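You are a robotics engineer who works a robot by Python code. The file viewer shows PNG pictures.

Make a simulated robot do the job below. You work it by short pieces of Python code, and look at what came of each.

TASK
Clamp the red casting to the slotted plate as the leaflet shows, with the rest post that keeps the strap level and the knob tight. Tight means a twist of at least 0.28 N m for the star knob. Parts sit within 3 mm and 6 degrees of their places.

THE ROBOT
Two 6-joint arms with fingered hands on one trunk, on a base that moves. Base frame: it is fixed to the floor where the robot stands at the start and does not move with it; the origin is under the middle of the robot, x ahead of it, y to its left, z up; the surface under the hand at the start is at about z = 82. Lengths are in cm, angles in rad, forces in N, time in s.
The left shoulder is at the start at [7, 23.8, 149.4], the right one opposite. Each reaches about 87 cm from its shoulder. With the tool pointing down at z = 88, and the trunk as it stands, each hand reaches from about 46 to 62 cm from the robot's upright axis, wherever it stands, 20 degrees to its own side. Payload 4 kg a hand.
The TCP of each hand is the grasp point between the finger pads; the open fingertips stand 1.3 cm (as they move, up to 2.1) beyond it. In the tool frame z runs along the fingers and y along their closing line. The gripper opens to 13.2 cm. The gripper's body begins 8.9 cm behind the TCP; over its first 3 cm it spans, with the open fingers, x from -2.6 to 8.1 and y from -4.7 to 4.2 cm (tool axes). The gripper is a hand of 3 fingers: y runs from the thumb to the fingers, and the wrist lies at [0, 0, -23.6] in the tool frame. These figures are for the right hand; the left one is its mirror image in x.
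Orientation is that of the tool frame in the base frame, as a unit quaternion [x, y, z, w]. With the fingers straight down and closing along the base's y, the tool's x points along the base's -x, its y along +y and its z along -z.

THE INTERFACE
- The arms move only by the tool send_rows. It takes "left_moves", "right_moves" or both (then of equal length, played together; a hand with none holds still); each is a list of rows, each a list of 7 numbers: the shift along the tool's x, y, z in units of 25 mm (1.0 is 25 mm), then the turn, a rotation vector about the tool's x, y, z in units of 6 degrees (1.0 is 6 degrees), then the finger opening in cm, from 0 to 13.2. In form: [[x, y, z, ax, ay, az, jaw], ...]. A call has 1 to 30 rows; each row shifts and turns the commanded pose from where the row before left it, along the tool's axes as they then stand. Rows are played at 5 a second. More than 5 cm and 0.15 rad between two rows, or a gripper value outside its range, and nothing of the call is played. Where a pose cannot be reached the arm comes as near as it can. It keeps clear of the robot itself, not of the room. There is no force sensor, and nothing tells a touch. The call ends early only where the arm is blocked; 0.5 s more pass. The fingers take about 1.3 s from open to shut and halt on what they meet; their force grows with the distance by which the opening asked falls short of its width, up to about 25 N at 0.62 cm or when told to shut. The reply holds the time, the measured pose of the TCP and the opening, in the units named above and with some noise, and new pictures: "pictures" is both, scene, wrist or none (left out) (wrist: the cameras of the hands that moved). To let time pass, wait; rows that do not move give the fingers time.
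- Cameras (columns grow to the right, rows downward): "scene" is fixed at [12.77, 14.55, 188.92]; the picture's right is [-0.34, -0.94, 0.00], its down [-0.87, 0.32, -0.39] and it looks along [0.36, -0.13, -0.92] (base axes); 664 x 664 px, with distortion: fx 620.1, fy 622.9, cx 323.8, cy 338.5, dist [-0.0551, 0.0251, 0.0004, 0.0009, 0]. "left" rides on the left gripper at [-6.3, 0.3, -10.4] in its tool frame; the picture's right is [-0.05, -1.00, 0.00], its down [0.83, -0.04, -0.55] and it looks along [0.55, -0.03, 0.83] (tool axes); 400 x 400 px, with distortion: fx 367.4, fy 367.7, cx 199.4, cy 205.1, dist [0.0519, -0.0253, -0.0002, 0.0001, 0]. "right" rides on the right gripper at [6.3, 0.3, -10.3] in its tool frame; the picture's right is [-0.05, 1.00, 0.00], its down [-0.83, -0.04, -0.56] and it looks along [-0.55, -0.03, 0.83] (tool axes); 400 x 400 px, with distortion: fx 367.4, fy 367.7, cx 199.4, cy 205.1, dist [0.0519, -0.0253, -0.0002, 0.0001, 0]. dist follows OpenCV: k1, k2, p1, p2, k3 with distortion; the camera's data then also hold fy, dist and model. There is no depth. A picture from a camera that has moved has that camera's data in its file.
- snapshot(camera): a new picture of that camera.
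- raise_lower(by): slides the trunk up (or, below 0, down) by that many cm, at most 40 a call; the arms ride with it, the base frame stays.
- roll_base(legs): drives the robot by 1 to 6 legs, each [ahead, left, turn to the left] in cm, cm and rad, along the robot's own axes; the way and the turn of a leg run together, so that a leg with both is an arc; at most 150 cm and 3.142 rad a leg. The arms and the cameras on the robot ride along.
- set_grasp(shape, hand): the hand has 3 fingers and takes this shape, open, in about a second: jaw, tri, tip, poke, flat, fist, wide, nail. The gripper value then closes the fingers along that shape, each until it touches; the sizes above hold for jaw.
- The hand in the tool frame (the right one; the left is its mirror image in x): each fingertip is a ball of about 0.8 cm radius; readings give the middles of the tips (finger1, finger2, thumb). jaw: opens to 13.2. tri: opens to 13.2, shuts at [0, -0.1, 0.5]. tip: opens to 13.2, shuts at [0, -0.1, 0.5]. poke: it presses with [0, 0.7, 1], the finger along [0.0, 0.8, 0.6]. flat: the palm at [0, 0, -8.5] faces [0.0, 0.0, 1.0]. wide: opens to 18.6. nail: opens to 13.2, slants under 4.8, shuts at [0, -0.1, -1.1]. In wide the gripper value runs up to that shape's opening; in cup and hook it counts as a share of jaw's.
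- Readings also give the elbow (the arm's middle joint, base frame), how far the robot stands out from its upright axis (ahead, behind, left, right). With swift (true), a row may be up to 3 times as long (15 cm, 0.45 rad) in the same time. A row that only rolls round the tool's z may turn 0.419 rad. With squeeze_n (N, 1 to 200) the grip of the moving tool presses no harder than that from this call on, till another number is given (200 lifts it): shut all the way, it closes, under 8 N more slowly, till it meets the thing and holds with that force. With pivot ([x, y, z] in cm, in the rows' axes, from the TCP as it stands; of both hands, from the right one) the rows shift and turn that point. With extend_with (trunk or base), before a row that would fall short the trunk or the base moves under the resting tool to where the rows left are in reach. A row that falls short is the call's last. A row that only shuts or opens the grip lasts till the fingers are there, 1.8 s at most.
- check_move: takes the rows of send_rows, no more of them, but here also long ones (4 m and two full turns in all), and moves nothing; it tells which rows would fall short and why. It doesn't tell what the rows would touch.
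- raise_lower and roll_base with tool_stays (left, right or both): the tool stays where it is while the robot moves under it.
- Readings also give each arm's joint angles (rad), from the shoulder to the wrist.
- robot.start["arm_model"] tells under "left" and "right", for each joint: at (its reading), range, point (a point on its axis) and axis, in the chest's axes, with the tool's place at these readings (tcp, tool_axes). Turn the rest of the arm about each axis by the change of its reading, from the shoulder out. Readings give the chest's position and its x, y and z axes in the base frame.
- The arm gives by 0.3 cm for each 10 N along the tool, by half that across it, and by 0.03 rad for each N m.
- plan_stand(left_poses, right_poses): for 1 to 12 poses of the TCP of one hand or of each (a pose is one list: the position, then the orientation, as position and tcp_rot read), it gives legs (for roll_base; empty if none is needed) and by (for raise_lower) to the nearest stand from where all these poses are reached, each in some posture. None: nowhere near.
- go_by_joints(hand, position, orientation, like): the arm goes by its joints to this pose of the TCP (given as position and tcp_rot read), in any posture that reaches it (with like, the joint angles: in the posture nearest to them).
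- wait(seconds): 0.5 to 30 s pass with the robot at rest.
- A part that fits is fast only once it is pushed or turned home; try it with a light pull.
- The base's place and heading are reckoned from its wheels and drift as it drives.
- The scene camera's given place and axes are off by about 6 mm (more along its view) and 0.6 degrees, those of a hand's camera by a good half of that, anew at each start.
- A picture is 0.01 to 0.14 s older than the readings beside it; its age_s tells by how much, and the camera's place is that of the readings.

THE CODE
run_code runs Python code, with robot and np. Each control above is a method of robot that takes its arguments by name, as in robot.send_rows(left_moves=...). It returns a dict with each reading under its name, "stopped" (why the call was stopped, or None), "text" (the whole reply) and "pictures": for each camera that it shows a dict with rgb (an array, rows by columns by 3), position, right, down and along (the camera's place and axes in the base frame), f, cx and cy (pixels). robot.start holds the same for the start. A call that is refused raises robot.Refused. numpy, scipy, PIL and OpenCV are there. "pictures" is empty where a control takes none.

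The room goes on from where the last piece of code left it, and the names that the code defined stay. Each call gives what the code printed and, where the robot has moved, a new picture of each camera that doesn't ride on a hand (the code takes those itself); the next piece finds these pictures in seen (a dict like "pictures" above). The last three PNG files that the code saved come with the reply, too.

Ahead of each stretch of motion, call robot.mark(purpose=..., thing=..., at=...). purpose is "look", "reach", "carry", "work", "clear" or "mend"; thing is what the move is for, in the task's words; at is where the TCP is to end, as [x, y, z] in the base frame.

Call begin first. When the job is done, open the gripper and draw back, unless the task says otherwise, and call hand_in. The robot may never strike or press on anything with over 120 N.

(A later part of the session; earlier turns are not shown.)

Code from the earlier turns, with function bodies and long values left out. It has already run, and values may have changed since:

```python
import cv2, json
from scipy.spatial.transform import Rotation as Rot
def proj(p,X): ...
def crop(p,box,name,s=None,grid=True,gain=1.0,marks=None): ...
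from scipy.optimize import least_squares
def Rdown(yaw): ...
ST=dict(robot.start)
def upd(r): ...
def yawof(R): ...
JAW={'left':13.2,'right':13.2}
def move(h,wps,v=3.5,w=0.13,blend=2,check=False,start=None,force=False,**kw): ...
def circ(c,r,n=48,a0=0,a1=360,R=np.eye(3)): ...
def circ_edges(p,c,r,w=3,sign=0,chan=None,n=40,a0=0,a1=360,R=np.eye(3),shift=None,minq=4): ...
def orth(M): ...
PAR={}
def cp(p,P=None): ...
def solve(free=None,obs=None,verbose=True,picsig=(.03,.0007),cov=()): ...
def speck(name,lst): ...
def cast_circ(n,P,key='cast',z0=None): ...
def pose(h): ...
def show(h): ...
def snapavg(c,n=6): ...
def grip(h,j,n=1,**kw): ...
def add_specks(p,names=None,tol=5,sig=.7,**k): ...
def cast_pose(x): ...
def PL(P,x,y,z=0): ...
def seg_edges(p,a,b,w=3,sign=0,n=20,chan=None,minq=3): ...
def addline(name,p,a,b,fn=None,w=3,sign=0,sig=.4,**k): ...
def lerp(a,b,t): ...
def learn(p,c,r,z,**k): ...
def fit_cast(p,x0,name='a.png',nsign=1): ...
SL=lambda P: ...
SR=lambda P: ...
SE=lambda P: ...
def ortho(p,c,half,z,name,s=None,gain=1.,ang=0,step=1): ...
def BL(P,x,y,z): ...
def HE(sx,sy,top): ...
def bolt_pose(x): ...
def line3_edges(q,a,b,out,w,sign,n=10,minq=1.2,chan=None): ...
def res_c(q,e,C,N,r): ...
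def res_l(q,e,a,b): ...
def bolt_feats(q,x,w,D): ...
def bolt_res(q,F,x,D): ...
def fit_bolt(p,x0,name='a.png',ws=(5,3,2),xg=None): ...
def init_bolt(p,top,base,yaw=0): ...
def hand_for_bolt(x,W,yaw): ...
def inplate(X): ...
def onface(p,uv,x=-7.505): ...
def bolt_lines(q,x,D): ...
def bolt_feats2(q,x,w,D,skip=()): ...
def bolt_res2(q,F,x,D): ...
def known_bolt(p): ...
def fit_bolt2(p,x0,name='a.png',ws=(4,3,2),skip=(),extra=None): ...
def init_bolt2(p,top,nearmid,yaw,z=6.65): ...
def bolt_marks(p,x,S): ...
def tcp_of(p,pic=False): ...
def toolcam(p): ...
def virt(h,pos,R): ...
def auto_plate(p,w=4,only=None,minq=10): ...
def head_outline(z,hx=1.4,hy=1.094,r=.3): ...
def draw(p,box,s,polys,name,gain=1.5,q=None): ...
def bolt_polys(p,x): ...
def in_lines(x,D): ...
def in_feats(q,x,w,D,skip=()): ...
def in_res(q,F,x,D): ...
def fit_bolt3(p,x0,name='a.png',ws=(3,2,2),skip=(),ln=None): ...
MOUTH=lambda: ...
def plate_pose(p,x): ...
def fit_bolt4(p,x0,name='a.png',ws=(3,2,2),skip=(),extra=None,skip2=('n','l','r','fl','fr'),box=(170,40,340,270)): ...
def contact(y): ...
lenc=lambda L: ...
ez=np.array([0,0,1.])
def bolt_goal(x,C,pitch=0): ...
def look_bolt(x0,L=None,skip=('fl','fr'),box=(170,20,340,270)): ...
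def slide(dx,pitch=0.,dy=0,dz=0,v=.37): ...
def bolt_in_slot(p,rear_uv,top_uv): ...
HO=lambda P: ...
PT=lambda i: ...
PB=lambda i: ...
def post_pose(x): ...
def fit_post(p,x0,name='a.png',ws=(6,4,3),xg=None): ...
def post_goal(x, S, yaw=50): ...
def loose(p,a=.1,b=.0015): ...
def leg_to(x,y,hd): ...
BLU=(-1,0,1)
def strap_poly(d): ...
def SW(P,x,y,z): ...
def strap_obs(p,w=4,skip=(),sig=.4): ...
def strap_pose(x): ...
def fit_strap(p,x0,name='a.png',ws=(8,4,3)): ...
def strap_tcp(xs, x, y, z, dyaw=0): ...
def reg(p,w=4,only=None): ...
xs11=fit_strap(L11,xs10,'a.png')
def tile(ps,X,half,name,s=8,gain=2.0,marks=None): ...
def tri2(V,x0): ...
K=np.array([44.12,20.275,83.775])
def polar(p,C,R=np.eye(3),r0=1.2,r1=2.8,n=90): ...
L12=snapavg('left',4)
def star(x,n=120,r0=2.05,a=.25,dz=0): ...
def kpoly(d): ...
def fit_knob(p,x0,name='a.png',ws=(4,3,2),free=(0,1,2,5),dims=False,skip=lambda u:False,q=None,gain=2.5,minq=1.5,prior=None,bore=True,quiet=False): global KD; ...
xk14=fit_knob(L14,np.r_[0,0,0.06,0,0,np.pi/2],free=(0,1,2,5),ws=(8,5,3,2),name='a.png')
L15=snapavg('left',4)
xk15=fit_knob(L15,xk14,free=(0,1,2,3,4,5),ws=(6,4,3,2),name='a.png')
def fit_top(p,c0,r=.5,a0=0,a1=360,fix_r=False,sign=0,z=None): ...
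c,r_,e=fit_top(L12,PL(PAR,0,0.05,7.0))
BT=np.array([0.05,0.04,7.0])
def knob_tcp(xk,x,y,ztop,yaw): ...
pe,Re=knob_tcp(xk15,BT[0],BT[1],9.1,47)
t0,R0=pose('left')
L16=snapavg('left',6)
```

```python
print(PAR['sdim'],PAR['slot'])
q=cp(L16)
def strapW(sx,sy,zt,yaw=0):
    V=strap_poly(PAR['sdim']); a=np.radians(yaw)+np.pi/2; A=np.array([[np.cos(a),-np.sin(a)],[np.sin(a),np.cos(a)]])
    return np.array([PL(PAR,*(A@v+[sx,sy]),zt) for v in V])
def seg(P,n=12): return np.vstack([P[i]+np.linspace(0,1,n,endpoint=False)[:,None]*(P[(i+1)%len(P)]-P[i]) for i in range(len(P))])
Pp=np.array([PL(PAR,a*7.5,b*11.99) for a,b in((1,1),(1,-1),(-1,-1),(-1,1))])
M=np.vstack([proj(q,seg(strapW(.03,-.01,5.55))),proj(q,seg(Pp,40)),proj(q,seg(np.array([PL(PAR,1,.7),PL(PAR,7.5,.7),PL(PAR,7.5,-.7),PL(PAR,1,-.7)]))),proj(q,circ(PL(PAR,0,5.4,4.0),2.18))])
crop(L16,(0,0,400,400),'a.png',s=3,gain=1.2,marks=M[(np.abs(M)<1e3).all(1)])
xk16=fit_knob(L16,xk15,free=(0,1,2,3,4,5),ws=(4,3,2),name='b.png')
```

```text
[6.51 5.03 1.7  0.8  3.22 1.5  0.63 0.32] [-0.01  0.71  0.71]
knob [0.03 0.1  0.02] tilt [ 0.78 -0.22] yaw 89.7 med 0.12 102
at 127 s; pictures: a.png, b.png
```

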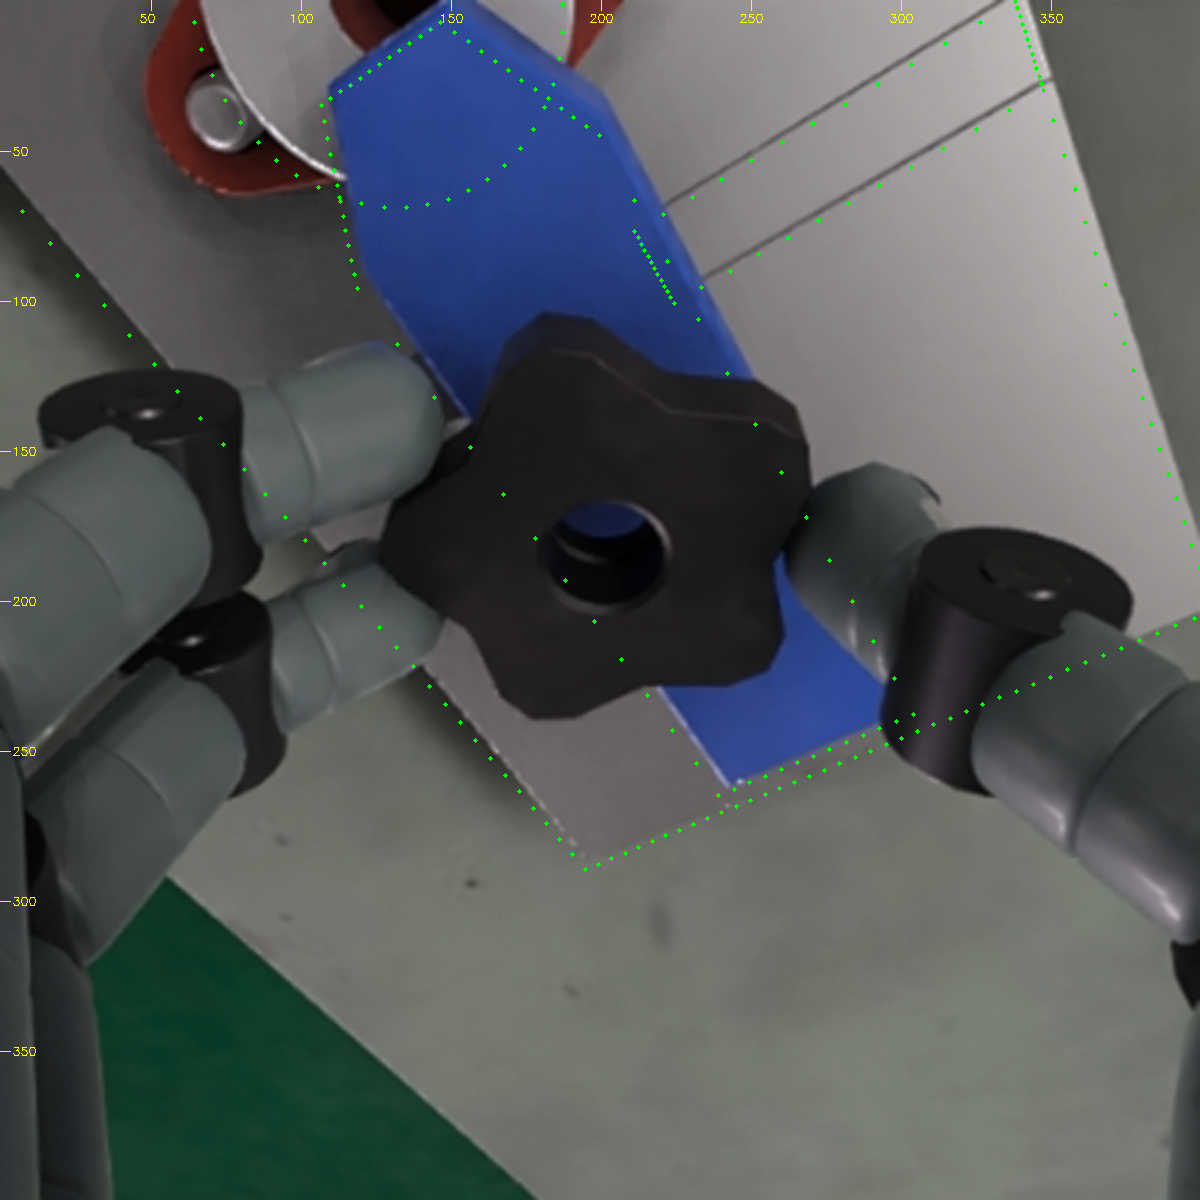

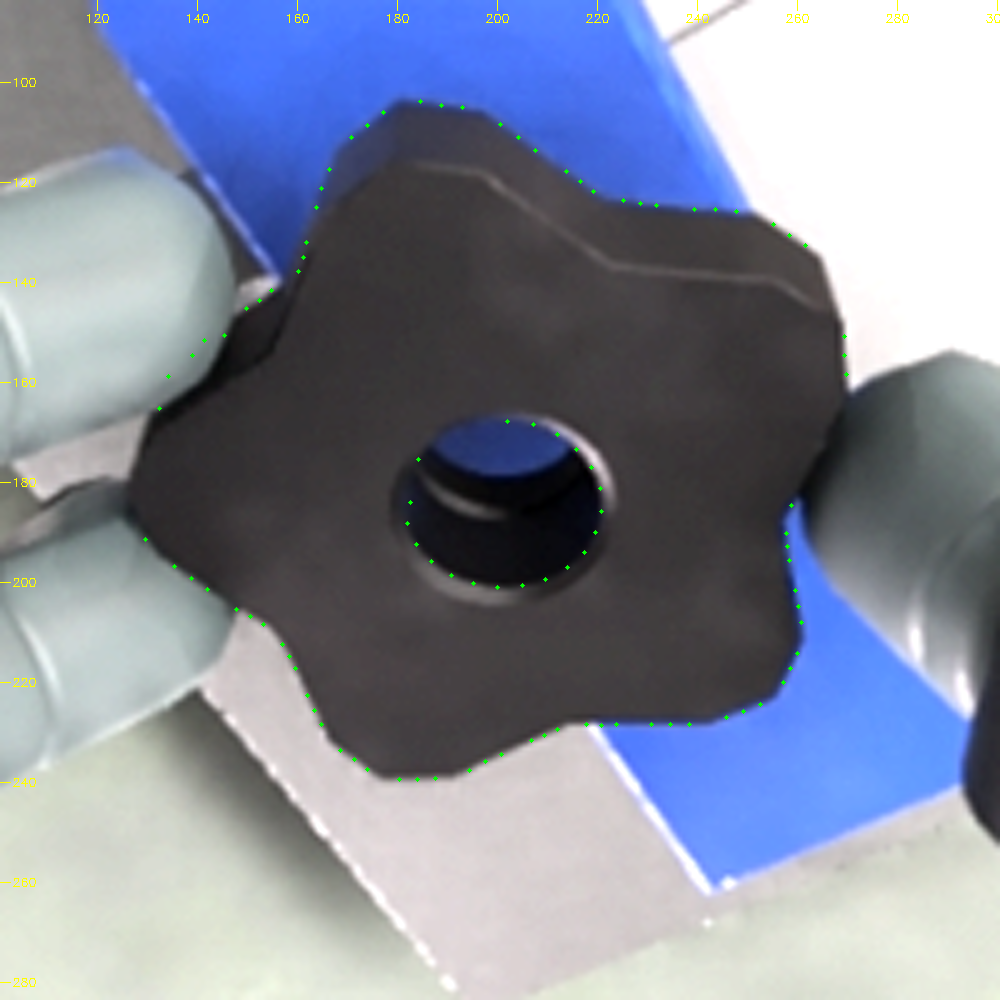

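```python
from scipy.ndimage import map_coordinates, gaussian_filter1d
HM=np.zeros((400,400),np.uint8)
for poly in ([(0,155),(10,120),(80,118),(130,108),(152,135),(152,212),(100,248),(95,262),(35,325),(25,400),(0,400)],
             [(258,180),(288,148),(320,162),(325,172),(380,190),(382,215),(400,222),(400,400),(385,400),(385,345),(372,312),(325,270),(290,255),(288,232)],
             [(122,180),(155,140),(178,99),(202,101),(226,119),(256,121),(274,140),(274,180),(266,220),(247,235),(218,235),(192,245),(170,243),(150,215)]):
    cv2.fillPoly(HM,[np.array(poly,np.int32)],1)
HM=cv2.dilate(HM,np.ones((7,7),np.uint8))
SP=np.array([.03,-.01,5.55,0.])   # strap x,y,top z,yaw(deg)
def camq(p,d):
    q=dict(cp(p)); t=tcp_of(p)[0]; A=Rot.from_rotvec(d[3:6]).as_matrix()
    q['position']=t+A@(q['position']-t)+d[:3]; q['R']=A@q['R']; q['right'],q['down'],q['along']=q['R'].T; return q
def ridge(q,a,b,w,n):
    P=np.array(a)+np.linspace(0,1,n)[:,None]*(np.array(b)-a); u=proj(q,P); d=u[-1]-u[0]; nr=np.array([-d[1],d[0]])/np.linalg.norm(d)
    g=q['rgb'].astype(float).mean(2); s=np.arange(-w-1,w+1.01,.25); out=[]
    for x in u:
        if not(3<x[0]<396 and 3<x[1]<396): continue
        pr=gaussian_filter1d(map_coordinates(g,[x[1]+s*nr[1],x[0]+s*nr[0]],order=1,mode='nearest'),3,order=2)*16
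        i=4+np.argmax(pr[4:-4])
        if pr[i]>3 and 4<i<len(s)-5: out.append(x+nr*(s[i]+.125*(pr[i-1]-pr[i+1])/(pr[i-1]-2*pr[i]+pr[i+1])))
    return np.array(out)
def reg2(p,name='a.png',sp0=None,spsig=(.15,.15,.03,2.),ws=(7,4,2.5),hm=None,show_=True):
    hm=HM if hm is None else hm
    sp0=SP.copy() if sp0 is None else np.array(sp0); x=np.r_[np.zeros(6),sp0]; d=PAR['pdim']
    def lines(x):
        L={}
        for k,(a,b,o) in {'far':((d[0],-11.7),(d[0],11.7),(1,0)),'near':((-d[0],-11.7),(-d[0],11.7),(-1,0)),'left':((-7.3,d[1]),(7.3,d[1]),(0,1)),'right':((-7.3,-d[1]),(7.3,-d[1]),(0,-1)),'SL':((-6.8,.70),(-1.5,.70),(0,-1)),'SR':((-6.8,-.71),(-1.5,-.71),(0,1)),'r1':((1.2,.71),(7.3,.71),(0,1)),'r2':((1.2,-.71),(7.3,-.71),(0,1))}.items():
            L[k]=(PL(PAR,*a),PL(PAR,*b),PL(PAR,*o)-PL(PAR,0,0))
        for dz,k in((.05,'t'),(1.45,'b')):
            V=strapW(x[6],x[7],x[8]-dz,x[9])
            for i in range(6):
                dd=V[(i+1)%6]-V[i]; L[k+str(i)]=(V[i],V[(i+1)%6],np.array([dd[1],-dd[0],0])/np.linalg.norm(dd))
        return L
    for w in ws:
        q=camq(p,x[:6]); L=lines(x); F={}
        om=hm.copy(); S=np.vstack([strapW(x[6],x[7],x[8],x[9]),strapW(x[6],x[7],x[8]-1.5,x[9])])
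        for B in (S,np.vstack([circ(PL(PAR,0,5.4,4),2.3),circ(PL(PAR,0,5.4,0),2.4)]),np.vstack([circ(PL(PAR,3.7,5.4,1.2),1.2),circ(PL(PAR,-3.7,5.4,1.2),1.2)]),np.vstack([circ(PL(PAR,0,-5.2,4),1.2),circ(PL(PAR,0,-5.2,0),1.2)])):
            m=np.zeros_like(om);cv2.fillConvexPoly(m,cv2.convexHull(np.clip(proj(q,B),-2000,2000).astype(np.int32)),1);om|=cv2.dilate(m,np.ones((9,9),np.uint8))
        for k,(a,b,o) in L.items():
            st=k[0] in'tb'
            if st:
                v=q['position']-(a+b)/2
                if (o@v>0)!=(k[0]=='b'): continue
                a,b=lerp(a,b,.1),lerp(a,b,.9)
            P=a+np.linspace(0,1,80)[:,None]*(b-a); Y=(P-q['position'])@q['R']; ok=(Y[:,2]>3)&(np.abs(Y[:,:2]/Y[:,2:]).max(1)<.55)
            if ok.sum()<6: continue
            a,b=P[ok][0],P[ok][-1]; n=max(3,int(np.linalg.norm(proj(q,a)-proj(q,b))/7))
            if k in('r1','r2'): e=ridge(q,a,b,w,n)
            elif st: e=line3_edges(q,a,b,o,w,-1,n=n,minq=4,chan=BLU)
            else: e=line3_edges(q,a,b,o,w,-1 if k[0]=='S' else 0,n=n,minq=3)
            if len(e)==0: continue
            ii=np.clip(e.round().astype(int),0,399); e=e[(hm if st else om)[ii[:,1],ii[:,0]]==0]
            if len(e)>1: F[k]=e
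        def f(x):
            q=camq(p,x[:6]);L=lines(x)
            return np.r_[np.concatenate([res_l(q,e,*L[k][:2])/(.5*max(1,np.sqrt(len(e)/6))) for k,e in F.items()]),x[:3]/.3,x[3:6]/.003,(x[6:]-sp0)/spsig]
        s=least_squares(f,x,loss='soft_l1',x_scale=np.r_[[.1]*3,[.002]*3,.1,.1,.1,1]);x=s.x
    q=camq(p,x[:6]);L=lines(x)
    k='pic%d'%id(p); t,R=tcp_of(p); t=t+x[:3]; R=Rot.from_rotvec(x[3:6]).as_matrix()@R
    if show_:
        print({k:(len(e),round(float(np.median(res_l(q,e,*L[k][:2]))),1)) for k,e in F.items()})
        print('corr',x[:3],np.round(x[3:6],4).tolist(),'strap',x[6:],'TCP in plate',inplate(t),'yaw %.1f'%yawof(R),'zaxis',np.round(R[:,2],3).tolist())
    if name: crop(p,(0,0,400,400),name,s=3,gain=1.2,marks=np.vstack(list(F.values())))
    return t,R,x[6:],q
t16,R16,sp16,q16=reg2(L16)
print('knob bottom centre in plate',inplate(t16+R16@(xk16[:3]+[0,0,1.5])))
```

```text
{'far': (23, -0.0), 'near': (22, 0.0), 'right': (3, -0.0), 'r1': (16, 0.3), 'r2': (17, -0.3), 't3': (7, 0.0), 't4': (3, -0.4), 't5': (6, 0.2), 'b0': (8, -0.4), 'b1': (5, 0.2), 'b2': (3, -0.0)}
corr [-0.21 -0.09  0.04] [0.0017, -0.0007, 0.0006] strap [ 0.03 -0.02  5.62  0.3 ] TCP in plate [-0.11  0.    8.91] yaw 46.8 zaxis [0.002, -0.004, -1.0]
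knob bottom centre in plate [-0.2   0.02  7.38]
at 127 s; pictures: a.png
```

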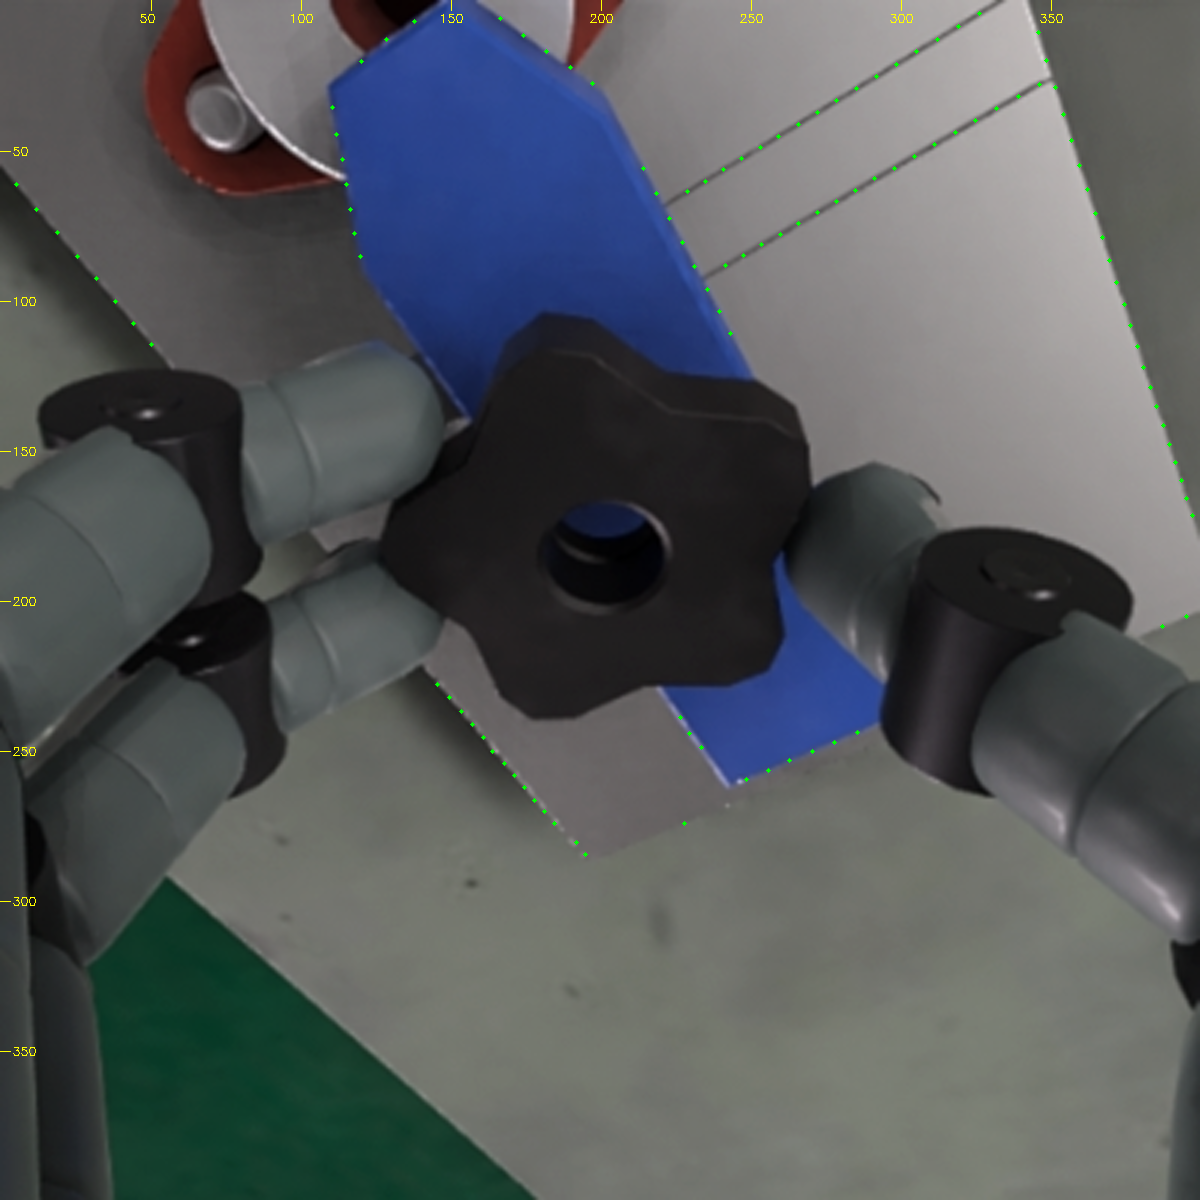

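```python
p1,R1=knob_tcp(xk16,BT[0],BT[1],7.3+1.5,47); p2,R2=knob_tcp(xk16,BT[0],BT[1],6.8+1.5,47)
move('left',[(p1,R1,2.6,.15),(p2,R2,2.6,.2)],v=.2,start=(t16,R16),blend=1)
L17=snapavg('left',6)
t17,R17,sp17,q17=reg2(L17,sp0=sp16)
xk17=fit_knob(L17,xk16,free=(0,1,2,3,4,5),ws=(4,3,2),name='b.png')
print('knob top centre in plate',inplate(t17+R17@xk17[:3]))
```

```text
left [41.41 -8.54 93.74] yaw 47.0 z-axis [0.003, 0.003, -1.0] read [41.4, -7.92, 93.72] grip 3.88 q [-0.017, -0.087, 0.0, 1.81, -0.094, -1.789, 2.82] t 129.0
{'far': (24, 0.0), 'near': (22, -0.1), 'right': (8, -0.1), 'r1': (18, 0.3), 'r2': (17, -0.3), 't3': (7, 0.0), 't4': (4, -0.1), 't5': (6, 0.1), 'b0': (7, -0.3), 'b1': (7, 0.1), 'b2': (5, 0.1)}
corr [-0.15  0.03  0.01] [0.0012, -0.0, 0.0026] strap [ 0.03 -0.01  5.64  0.28] TCP in plate [ 0.13 -0.    8.38] yaw 47.1 zaxis [0.003, 0.004, -1.0]
knob [0.04 0.1  0.03] tilt [ 0.9  -0.16] yaw 89.7 med 0.12 103
knob top centre in plate [0.03 0.02 8.35]
at 129 s; pictures: scene, a.png, b.png
```

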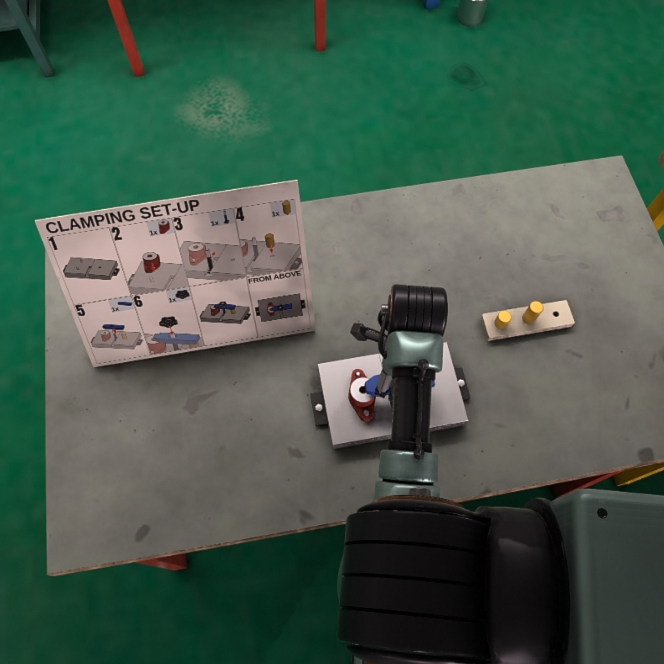

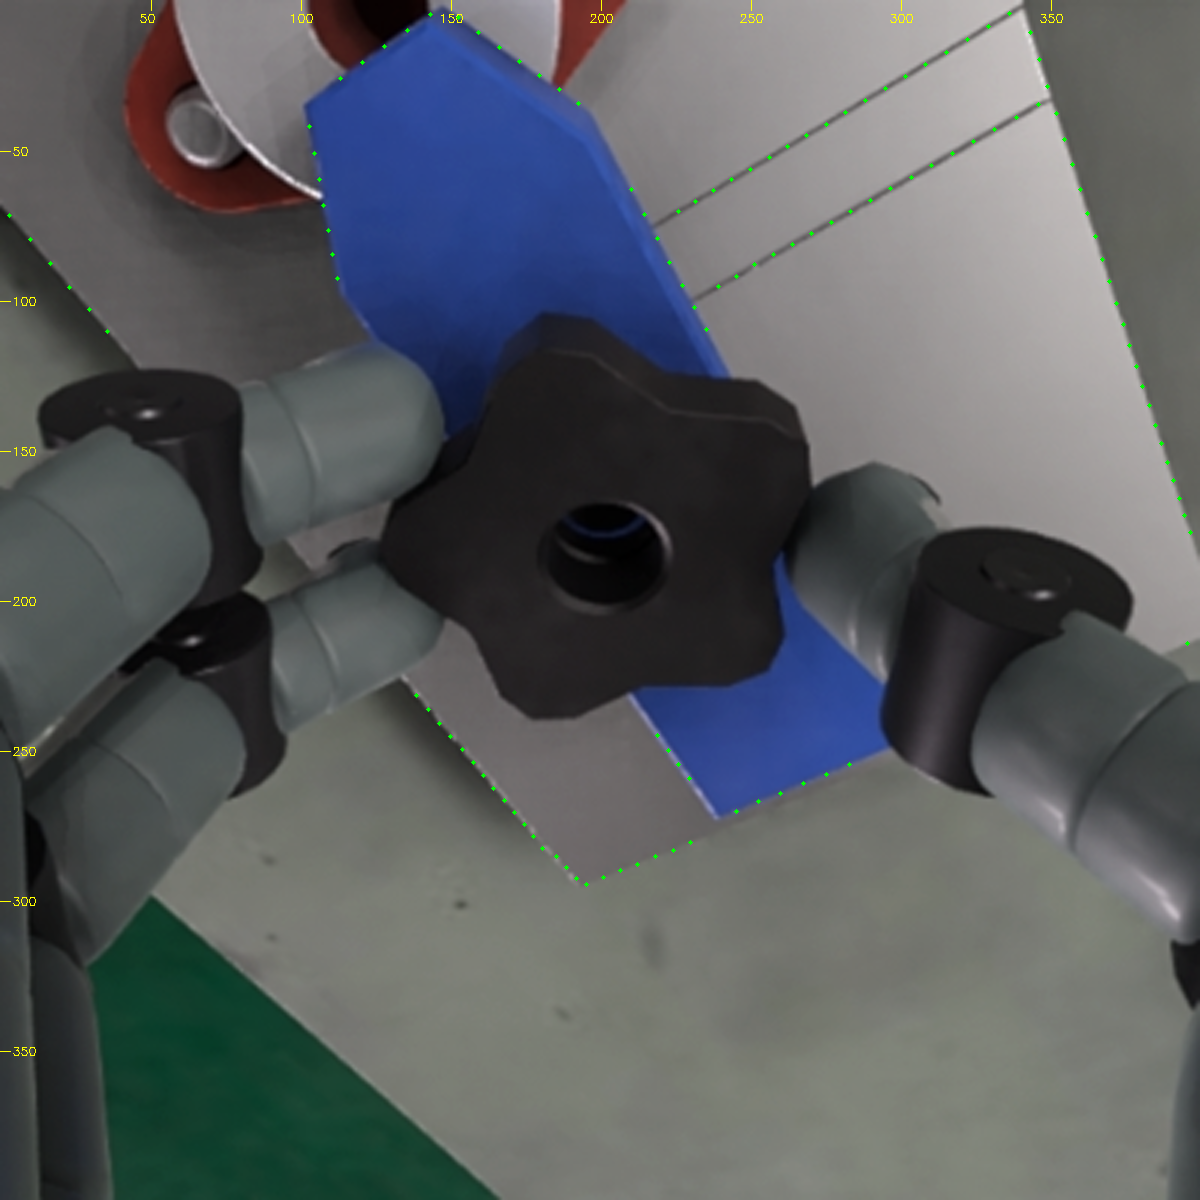

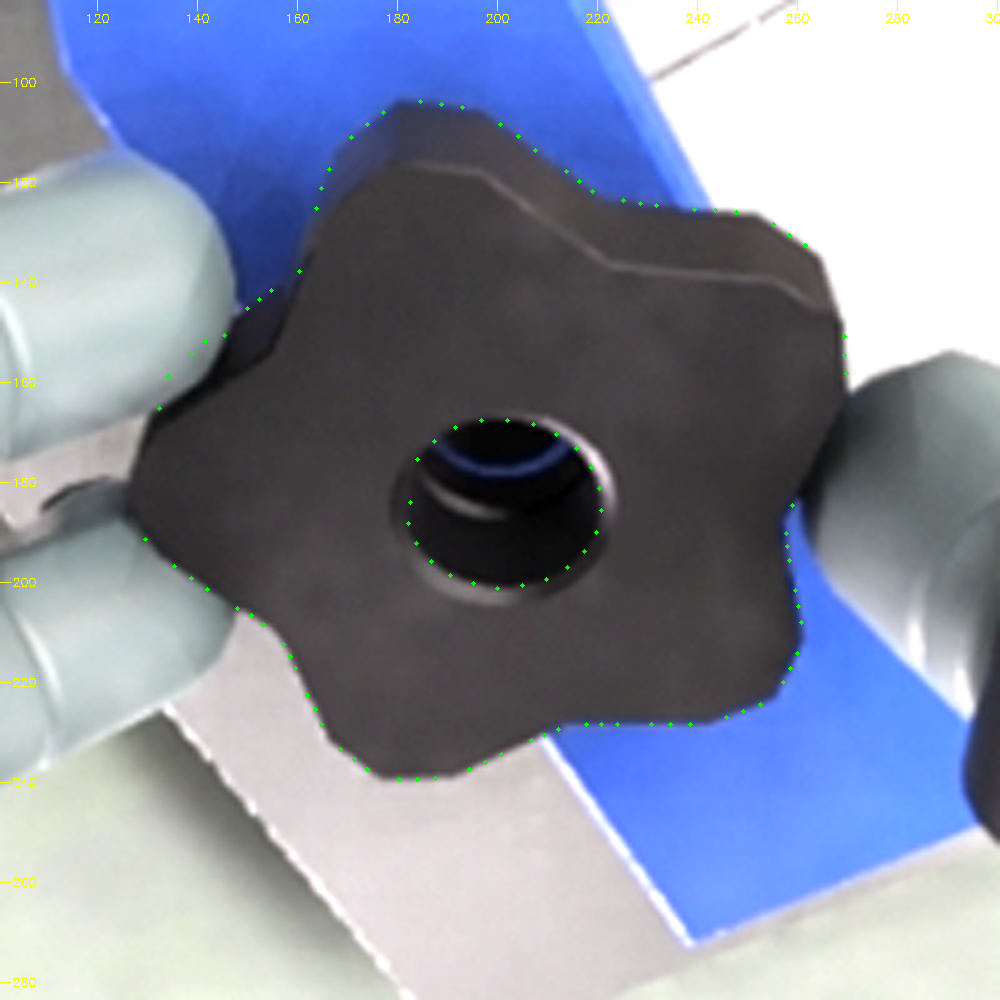

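```python
r=upd(robot.send_rows(left_moves=[[0,0,.15/2.5,0,0,0,2.6]]*3)); show('left'); print(ST['left_fingertips'])
L18=snapavg('left',6)
t18,R18,sp18,q18=reg2(L18,sp0=sp17,name=None)
xk18=fit_knob(L18,xk17,free=(0,1,2,3,4,5),ws=(4,3,2),name='b.png')
print('knob top centre in plate',inplate(t18+R18@xk18[:3]))
```

```text
left [41.46 -8.41 93.41] yaw 47.1 z-axis [0.003, 0.001, -1.0] read [41.39, -7.91, 93.26] grip 3.82 q [-0.021, -0.084, 0.0, 1.798, -0.091, -1.775, 2.822] t 130.1
[[-1.17, 2.54, 0.5], [1.18, 2.78, 0.47], [-0.03, -2.7, 0.38]]
{'far': (24, 0.0), 'near': (22, -0.1), 'right': (7, -0.0), 'r1': (18, 0.3), 'r2': (17, -0.3), 't3': (7, -0.1), 't4': (5, -0.1), 't5': (6, 0.1), 'b0': (7, -0.3), 'b1': (7, 0.1), 'b2': (5, -0.0)}
corr [-0.2  -0.08 -0.09] [0.0018, -0.0012, -0.0001] strap [ 0.03 -0.01  5.65  0.3 ] TCP in plate [0.13 0.02 7.95] yaw 47.1 zaxis [0.004, 0.003, -1.0]
knob [0.02 0.1  0.03] tilt [0.99 1.12] yaw 89.7 med 0.13 101
knob top centre in plate [0.03 0.06 7.92]
at 130 s; pictures: scene, b.png
```

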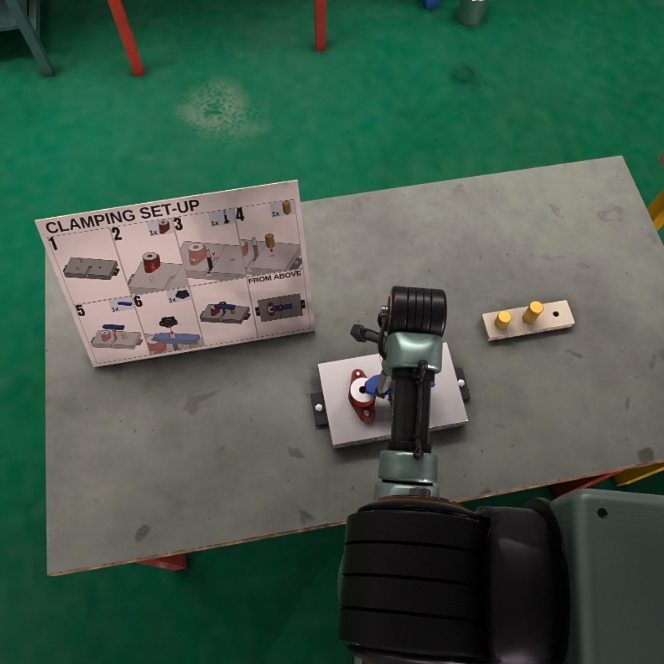

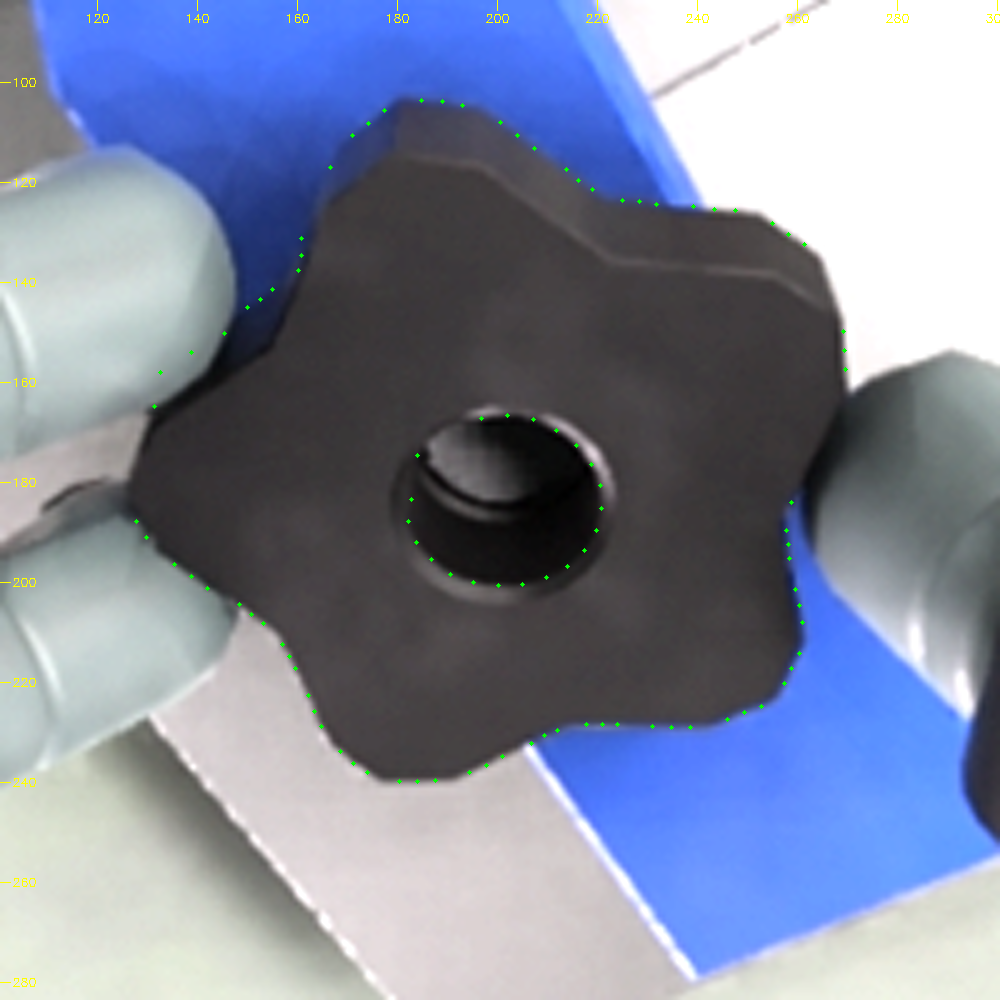

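```python
robot.mark(purpose='work',thing='star knob',at=[float(v) for v in PL(PAR,0,0,7.1)])
PIV=[0.12,0.17,0.0]
# tool z points down, so a positive turn about it is clockwise seen from above
rows=[[0,0,.07/2.5,0,0,0.7,2.6],[0,0,.07/2.5,0,0,1.2,2.6]]+[[0,0,.06/15/2.5,0,0,1.4,2.6]]*15+[[0,0,0,0,0,1.1,2.6]]
print(sum(r[5] for r in rows)*6)
print(robot.check_move(left_moves=rows,pivot=PIV)['text'][:200])
r=upd(robot.send_rows(left_moves=rows,pivot=PIV)); print(r.get('stopped')); show('left'); print(ST['left_fingertips'])
L19=snapavg('left',6)
t19,R19,sp19,q19=reg2(L19,sp0=sp18)
xk19=fit_knob(L19,xk18,free=(0,1,2,3,4,5),ws=(5,3,2),name='b.png')
print('knob top centre in plate',inplate(t19+R19@xk19[:3]))
```

```text
144.0
every row is in reach
left fingertips at the last pose, as now bent (base frame): [[43.5, -9.4, 92.6], [43.8, -7.1, 92.6], [38.3, -7.7, 92.7]]
None
left [41.05 -8.55 93.22] yaw -97.0 z-axis [-0.002, 0.007, -1.0] read [41.01, -7.86, 93.11] grip 3.78 q [-0.03, -0.096, 0.0, 1.803, -0.103, -1.773, 0.305] t 134.0
[[-1.17, 2.54, 0.5], [1.18, 2.78, 0.47], [-0.03, -2.7, 0.38]]
{'far': (11, 0.1), 'near': (21, -0.1), 'left': (12, -0.1), 'SL': (9, 0.2), 'SR': (10, -0.3), 'r1': (12, 0.4), 'r2': (14, -0.3), 't0': (15, -0.1), 't1': (2, 0.0), 't2': (4, 0.0), 't3': (2, -0.1), 't4': (14, -0.1)}
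corr [-0.07  0.1  -0.04] [-0.0014, -0.0021, 0.0099] strap [ 0.   -0.02  5.62  0.13] TCP in plate [-0.16  0.02  7.81] yaw -96.4 zaxis [0.0, 0.006, -1.0]
knob [-0.    0.1   0.05] tilt [0.4  0.89] yaw 88.7 med 0.15 87
knob top centre in plate [-0.05  0.02  7.75]
at 134 s; pictures: scene, a.png, b.png
```

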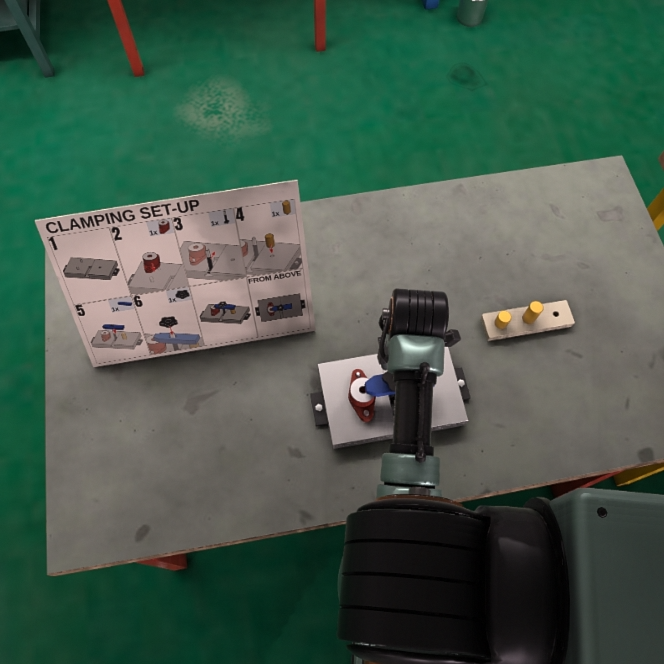

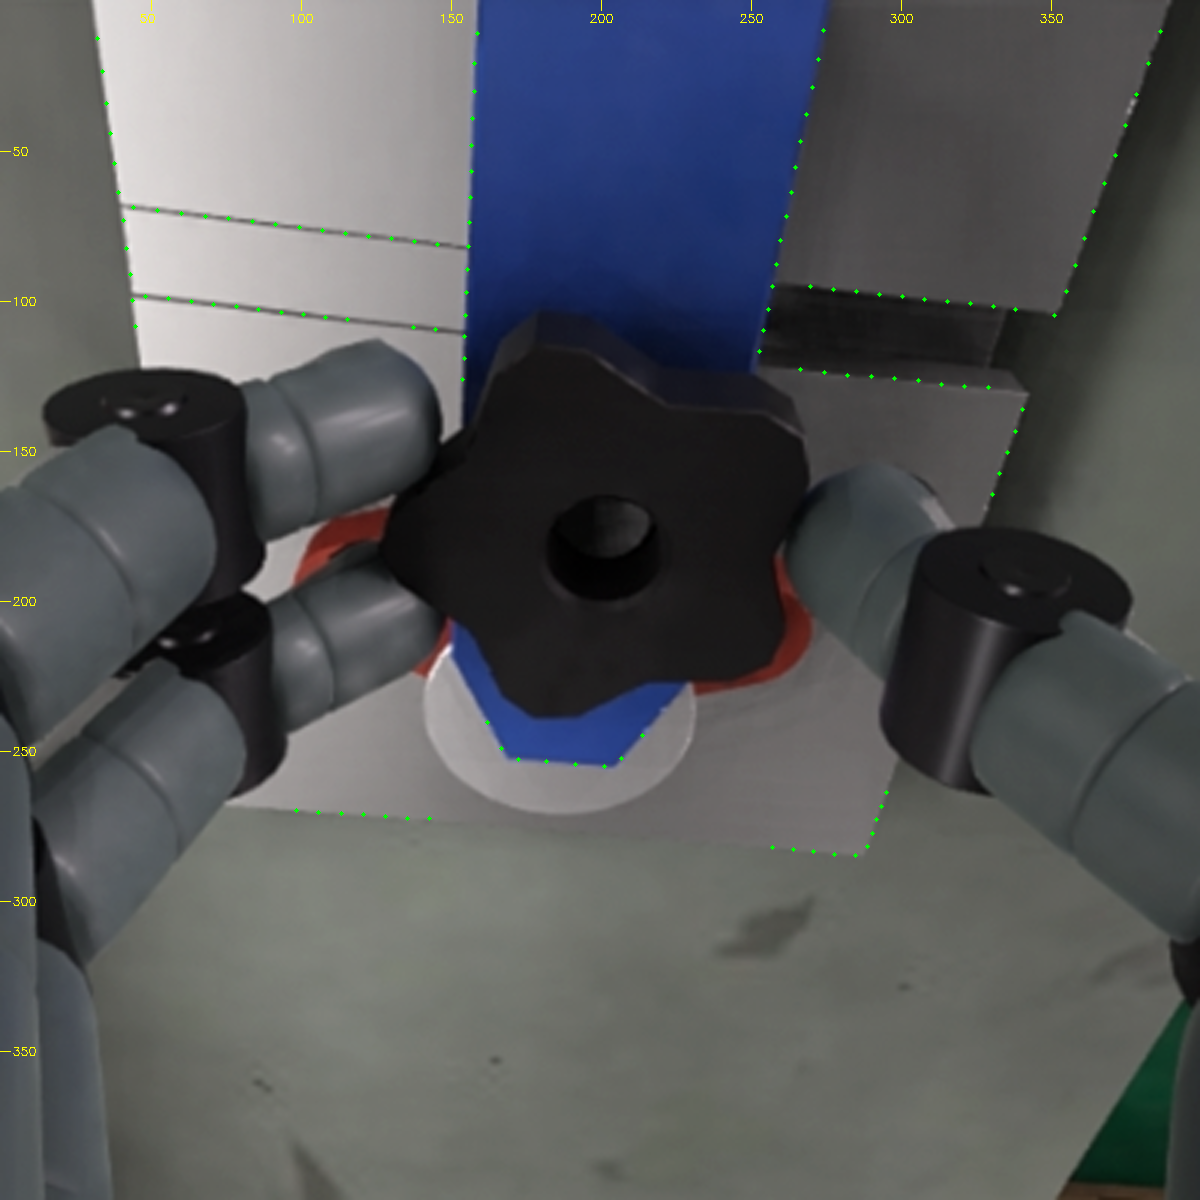

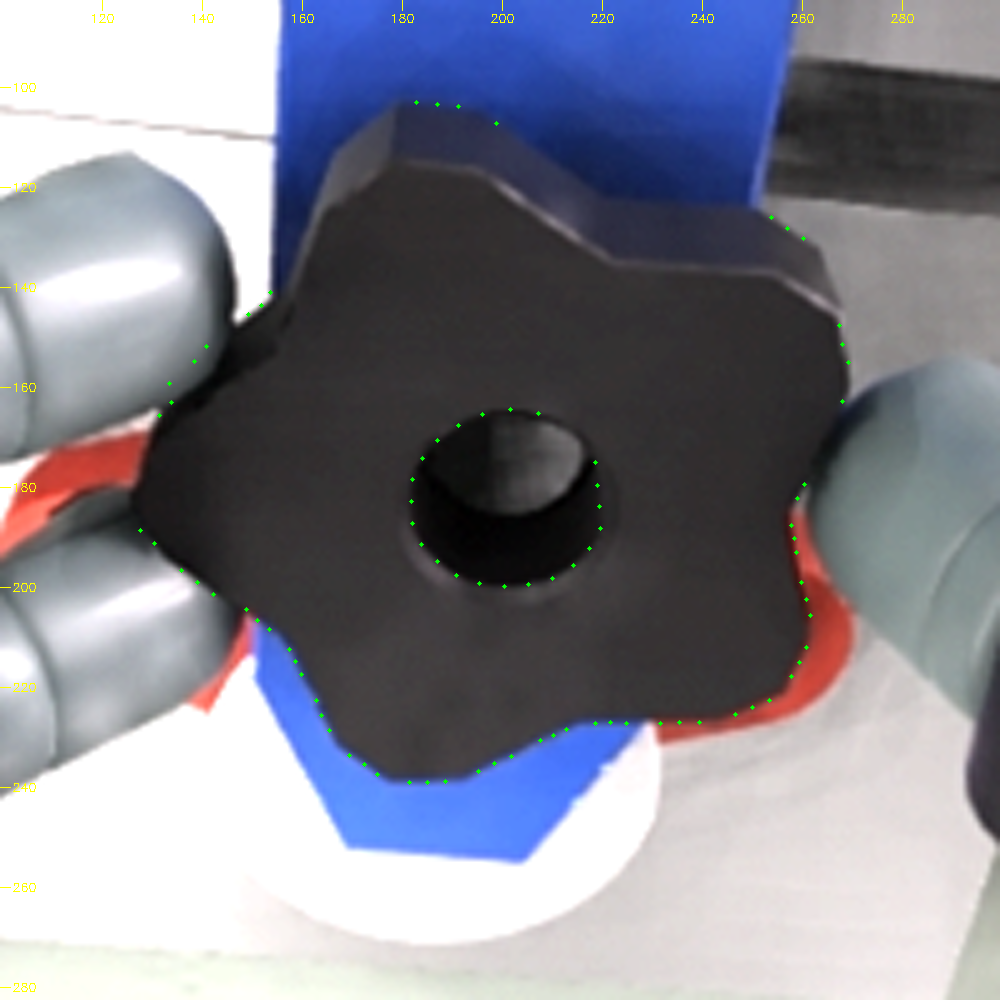

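```python
PIV=[0.09,0.13,0.0]
def state(name='a.png',x0=None,free=(0,1,2,3,4,5),ws=(5,3,2),n=4,big=False):
    global SPc,XK
    p=snapavg('left',n)
    t,R,sp,q=reg2(p,sp0=SPc,name=name if big else None,show_=False)
    xk=fit_knob(p,XK if x0 is None else x0,free=free,ws=ws,name=None if big else name,quiet=True)
    SPc=sp.copy(); XK=xk.copy()
    c,Rk=strap_pose(xk); lobe=R@Rk[:,0]; ka=np.degrees(np.arctan2(lobe[1],lobe[0]))
    print('TCP',inplate(t),'yaw %.1f'%yawof(R),'| knob in tool',xk[:3],np.degrees(xk[3:6]).round(1),'| knob in plate',inplate(t+R@c),'lobe %.1f'%ka,'| strap',sp)
    return p,t,R,xk,q
SPc=sp19.copy(); XK=xk19.copy()
rows=[[0,0,.12/2.5,0,0,1.3,2.6]]+[[0,0,0,0,0,a,2.6] for a in (2.4,3.2,3.4,3.4,3.4,3.4,3.4,3.0,2.0,1.1)]
print(sum(r[5] for r in rows)*6)
print(robot.check_move(left_moves=rows,pivot=PIV)['text'][:200])
try:
    r=upd(robot.send_rows(left_moves=rows,pivot=PIV))
except robot.Refused as e:
    print('refused',e)
else:
    print(r.get('stopped')); show('left'); S20=state(big=True)
```

```text
180.0
every row is in reach
left fingertips at the last pose, as now bent (base frame): [[38.8, -6.3, 92.5], [38.5, -8.7, 92.5], [44.0, -8.1, 92.6]]
None
left [41.37 -8.29 93.03] yaw 82.9 z-axis [0.0, 0.001, -1.0] read [41.34, -7.73, 93.01] grip 3.77 q [-0.023, -0.079, 0.0, 1.792, -0.08, -1.77, -2.833] t 136.5
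TCP [0.13 0.11 7.66] yaw 83.7 | knob in tool [0.01 0.08 0.07] [-0.4  2.1 88.8] | knob in plate [0.05 0.1  7.6 ] lobe 174.9 | strap [-0.03 -0.03  5.63  0.7 ]
at 136 s; pictures: scene, a.png
```

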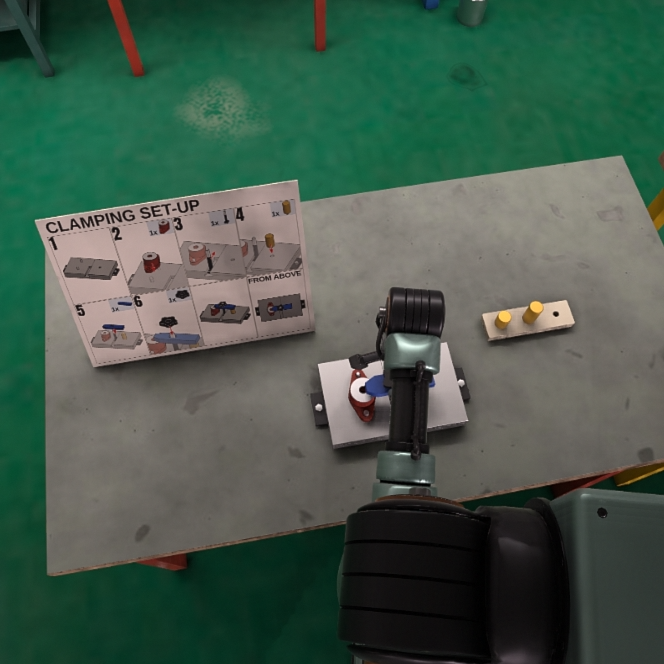

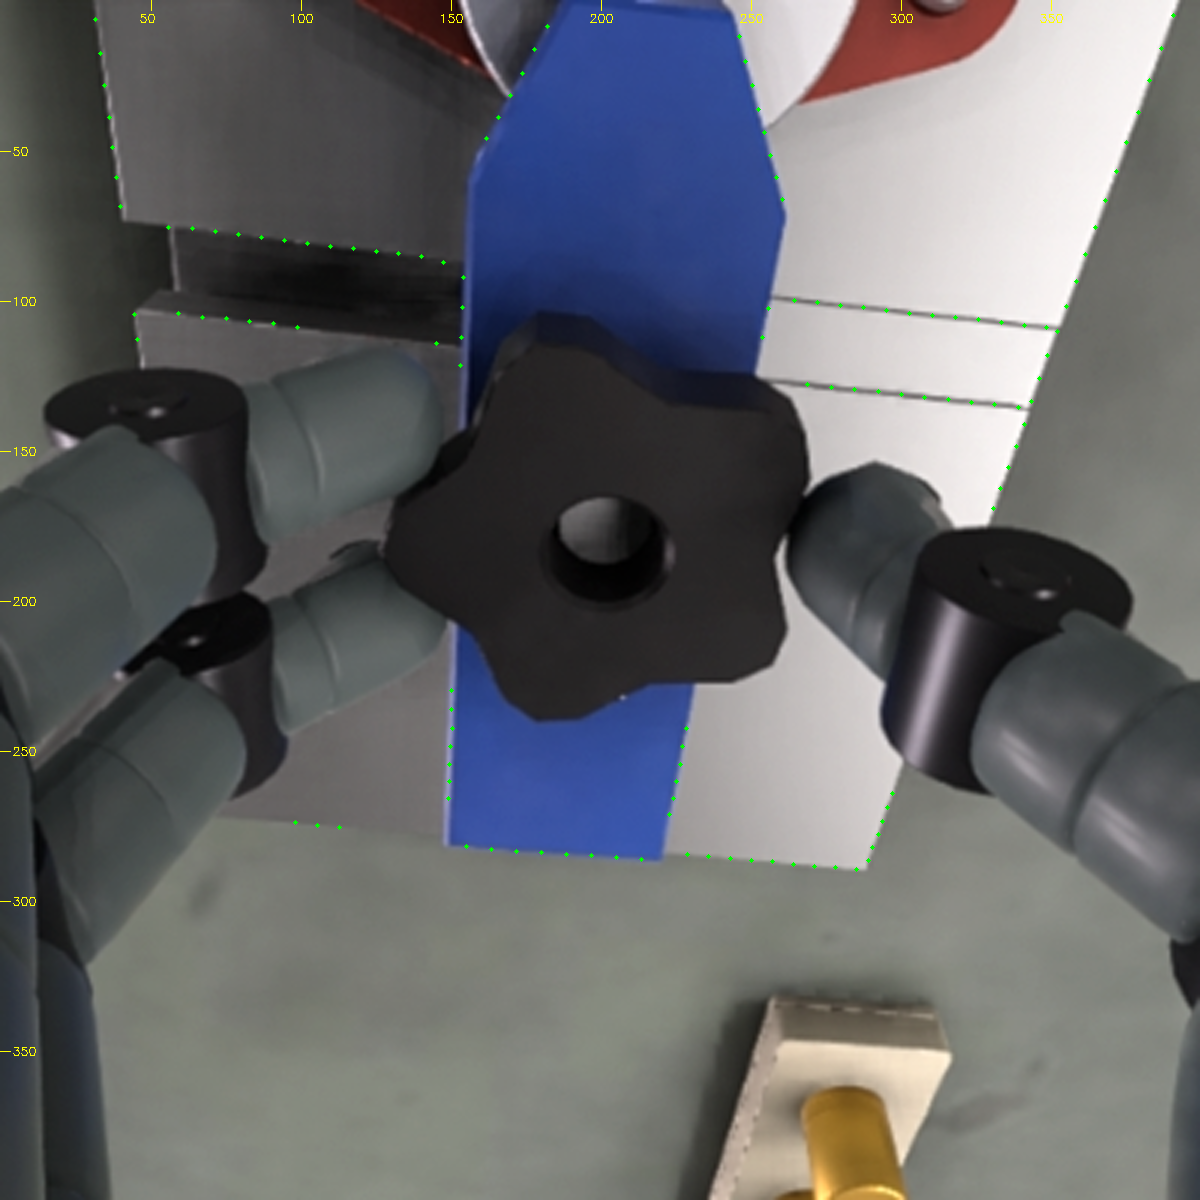

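```python
def roll_rows(deg,j,dz0=0,dz1=0,vmax=3.9):
    # eased roll about the tool's z; slow first and last rows may carry a small axial shift
    s=np.sign(deg);tot=abs(deg)/6
    up=[1.3,2.7]; rest=tot-2*sum(up)
    if rest<2.7:
        n=max(2,int(np.ceil(tot/1.35))); a=[tot/n]*n
    else:
        n=int(np.ceil(rest/vmax)); a=up+[rest/n]*n+up[::-1]
    rows=[[0,0,0,0,0,float(s*x),j] for x in a]; rows[0][2]=dz0/2.5; rows[-1][2]=dz1/2.5
    return rows
rows=[[0,0,0,0,0,0,5.8]]+roll_rows(-289.5,5.8)
print(len(rows),robot.check_move(left_moves=rows,pivot=PIV)['text'][:60])
r=upd(robot.send_rows(left_moves=rows,pivot=PIV)); JAW['left']=5.8; print(r.get('stopped')); show('left')
HM0=HM.copy()
HMo=np.zeros((400,400),np.uint8)
for poly in ([(0,118),(50,118),(90,105),(118,135),(120,212),(70,248),(65,265),(5,335),(20,400),(0,400)],[(292,180),(325,148),(365,162),(400,178),(400,310),(355,275),(322,255),(322,225)],
             [(122,180),(155,140),(178,99),(202,101),(226,119),(256,121),(274,140),(274,180),(266,220),(247,235),(218,235),(192,245),(170,243),(150,215)]):
    cv2.fillPoly(HMo,[np.array(poly,np.int32)],1)
HMo=cv2.dilate(HMo,np.ones((7,7),np.uint8))
HM=HMo; S21=state(big=True); HM=HM0
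```

```text
16 every row is in reach
left fingertips at the last pose, as n
None
left [41.4  -8.47 93.06] yaw 12.6 z-axis [0.001, 0.005, -1.0] read [41.28, -8.09, 93.05] grip 5.75 q [-0.021, -0.091, 0.0, 1.791, -0.099, -1.768, 2.218] t 140.9
TCP [ 0.02 -0.04  7.72] yaw 12.3 | knob in tool [0.07 0.06 0.07] [-0.   0.2 90.1] | knob in plate [-0.07 -0.01  7.65] lobe 102.2 | strap [-0.02 -0.    5.64  0.84]
at 141 s; pictures: scene, a.png
```

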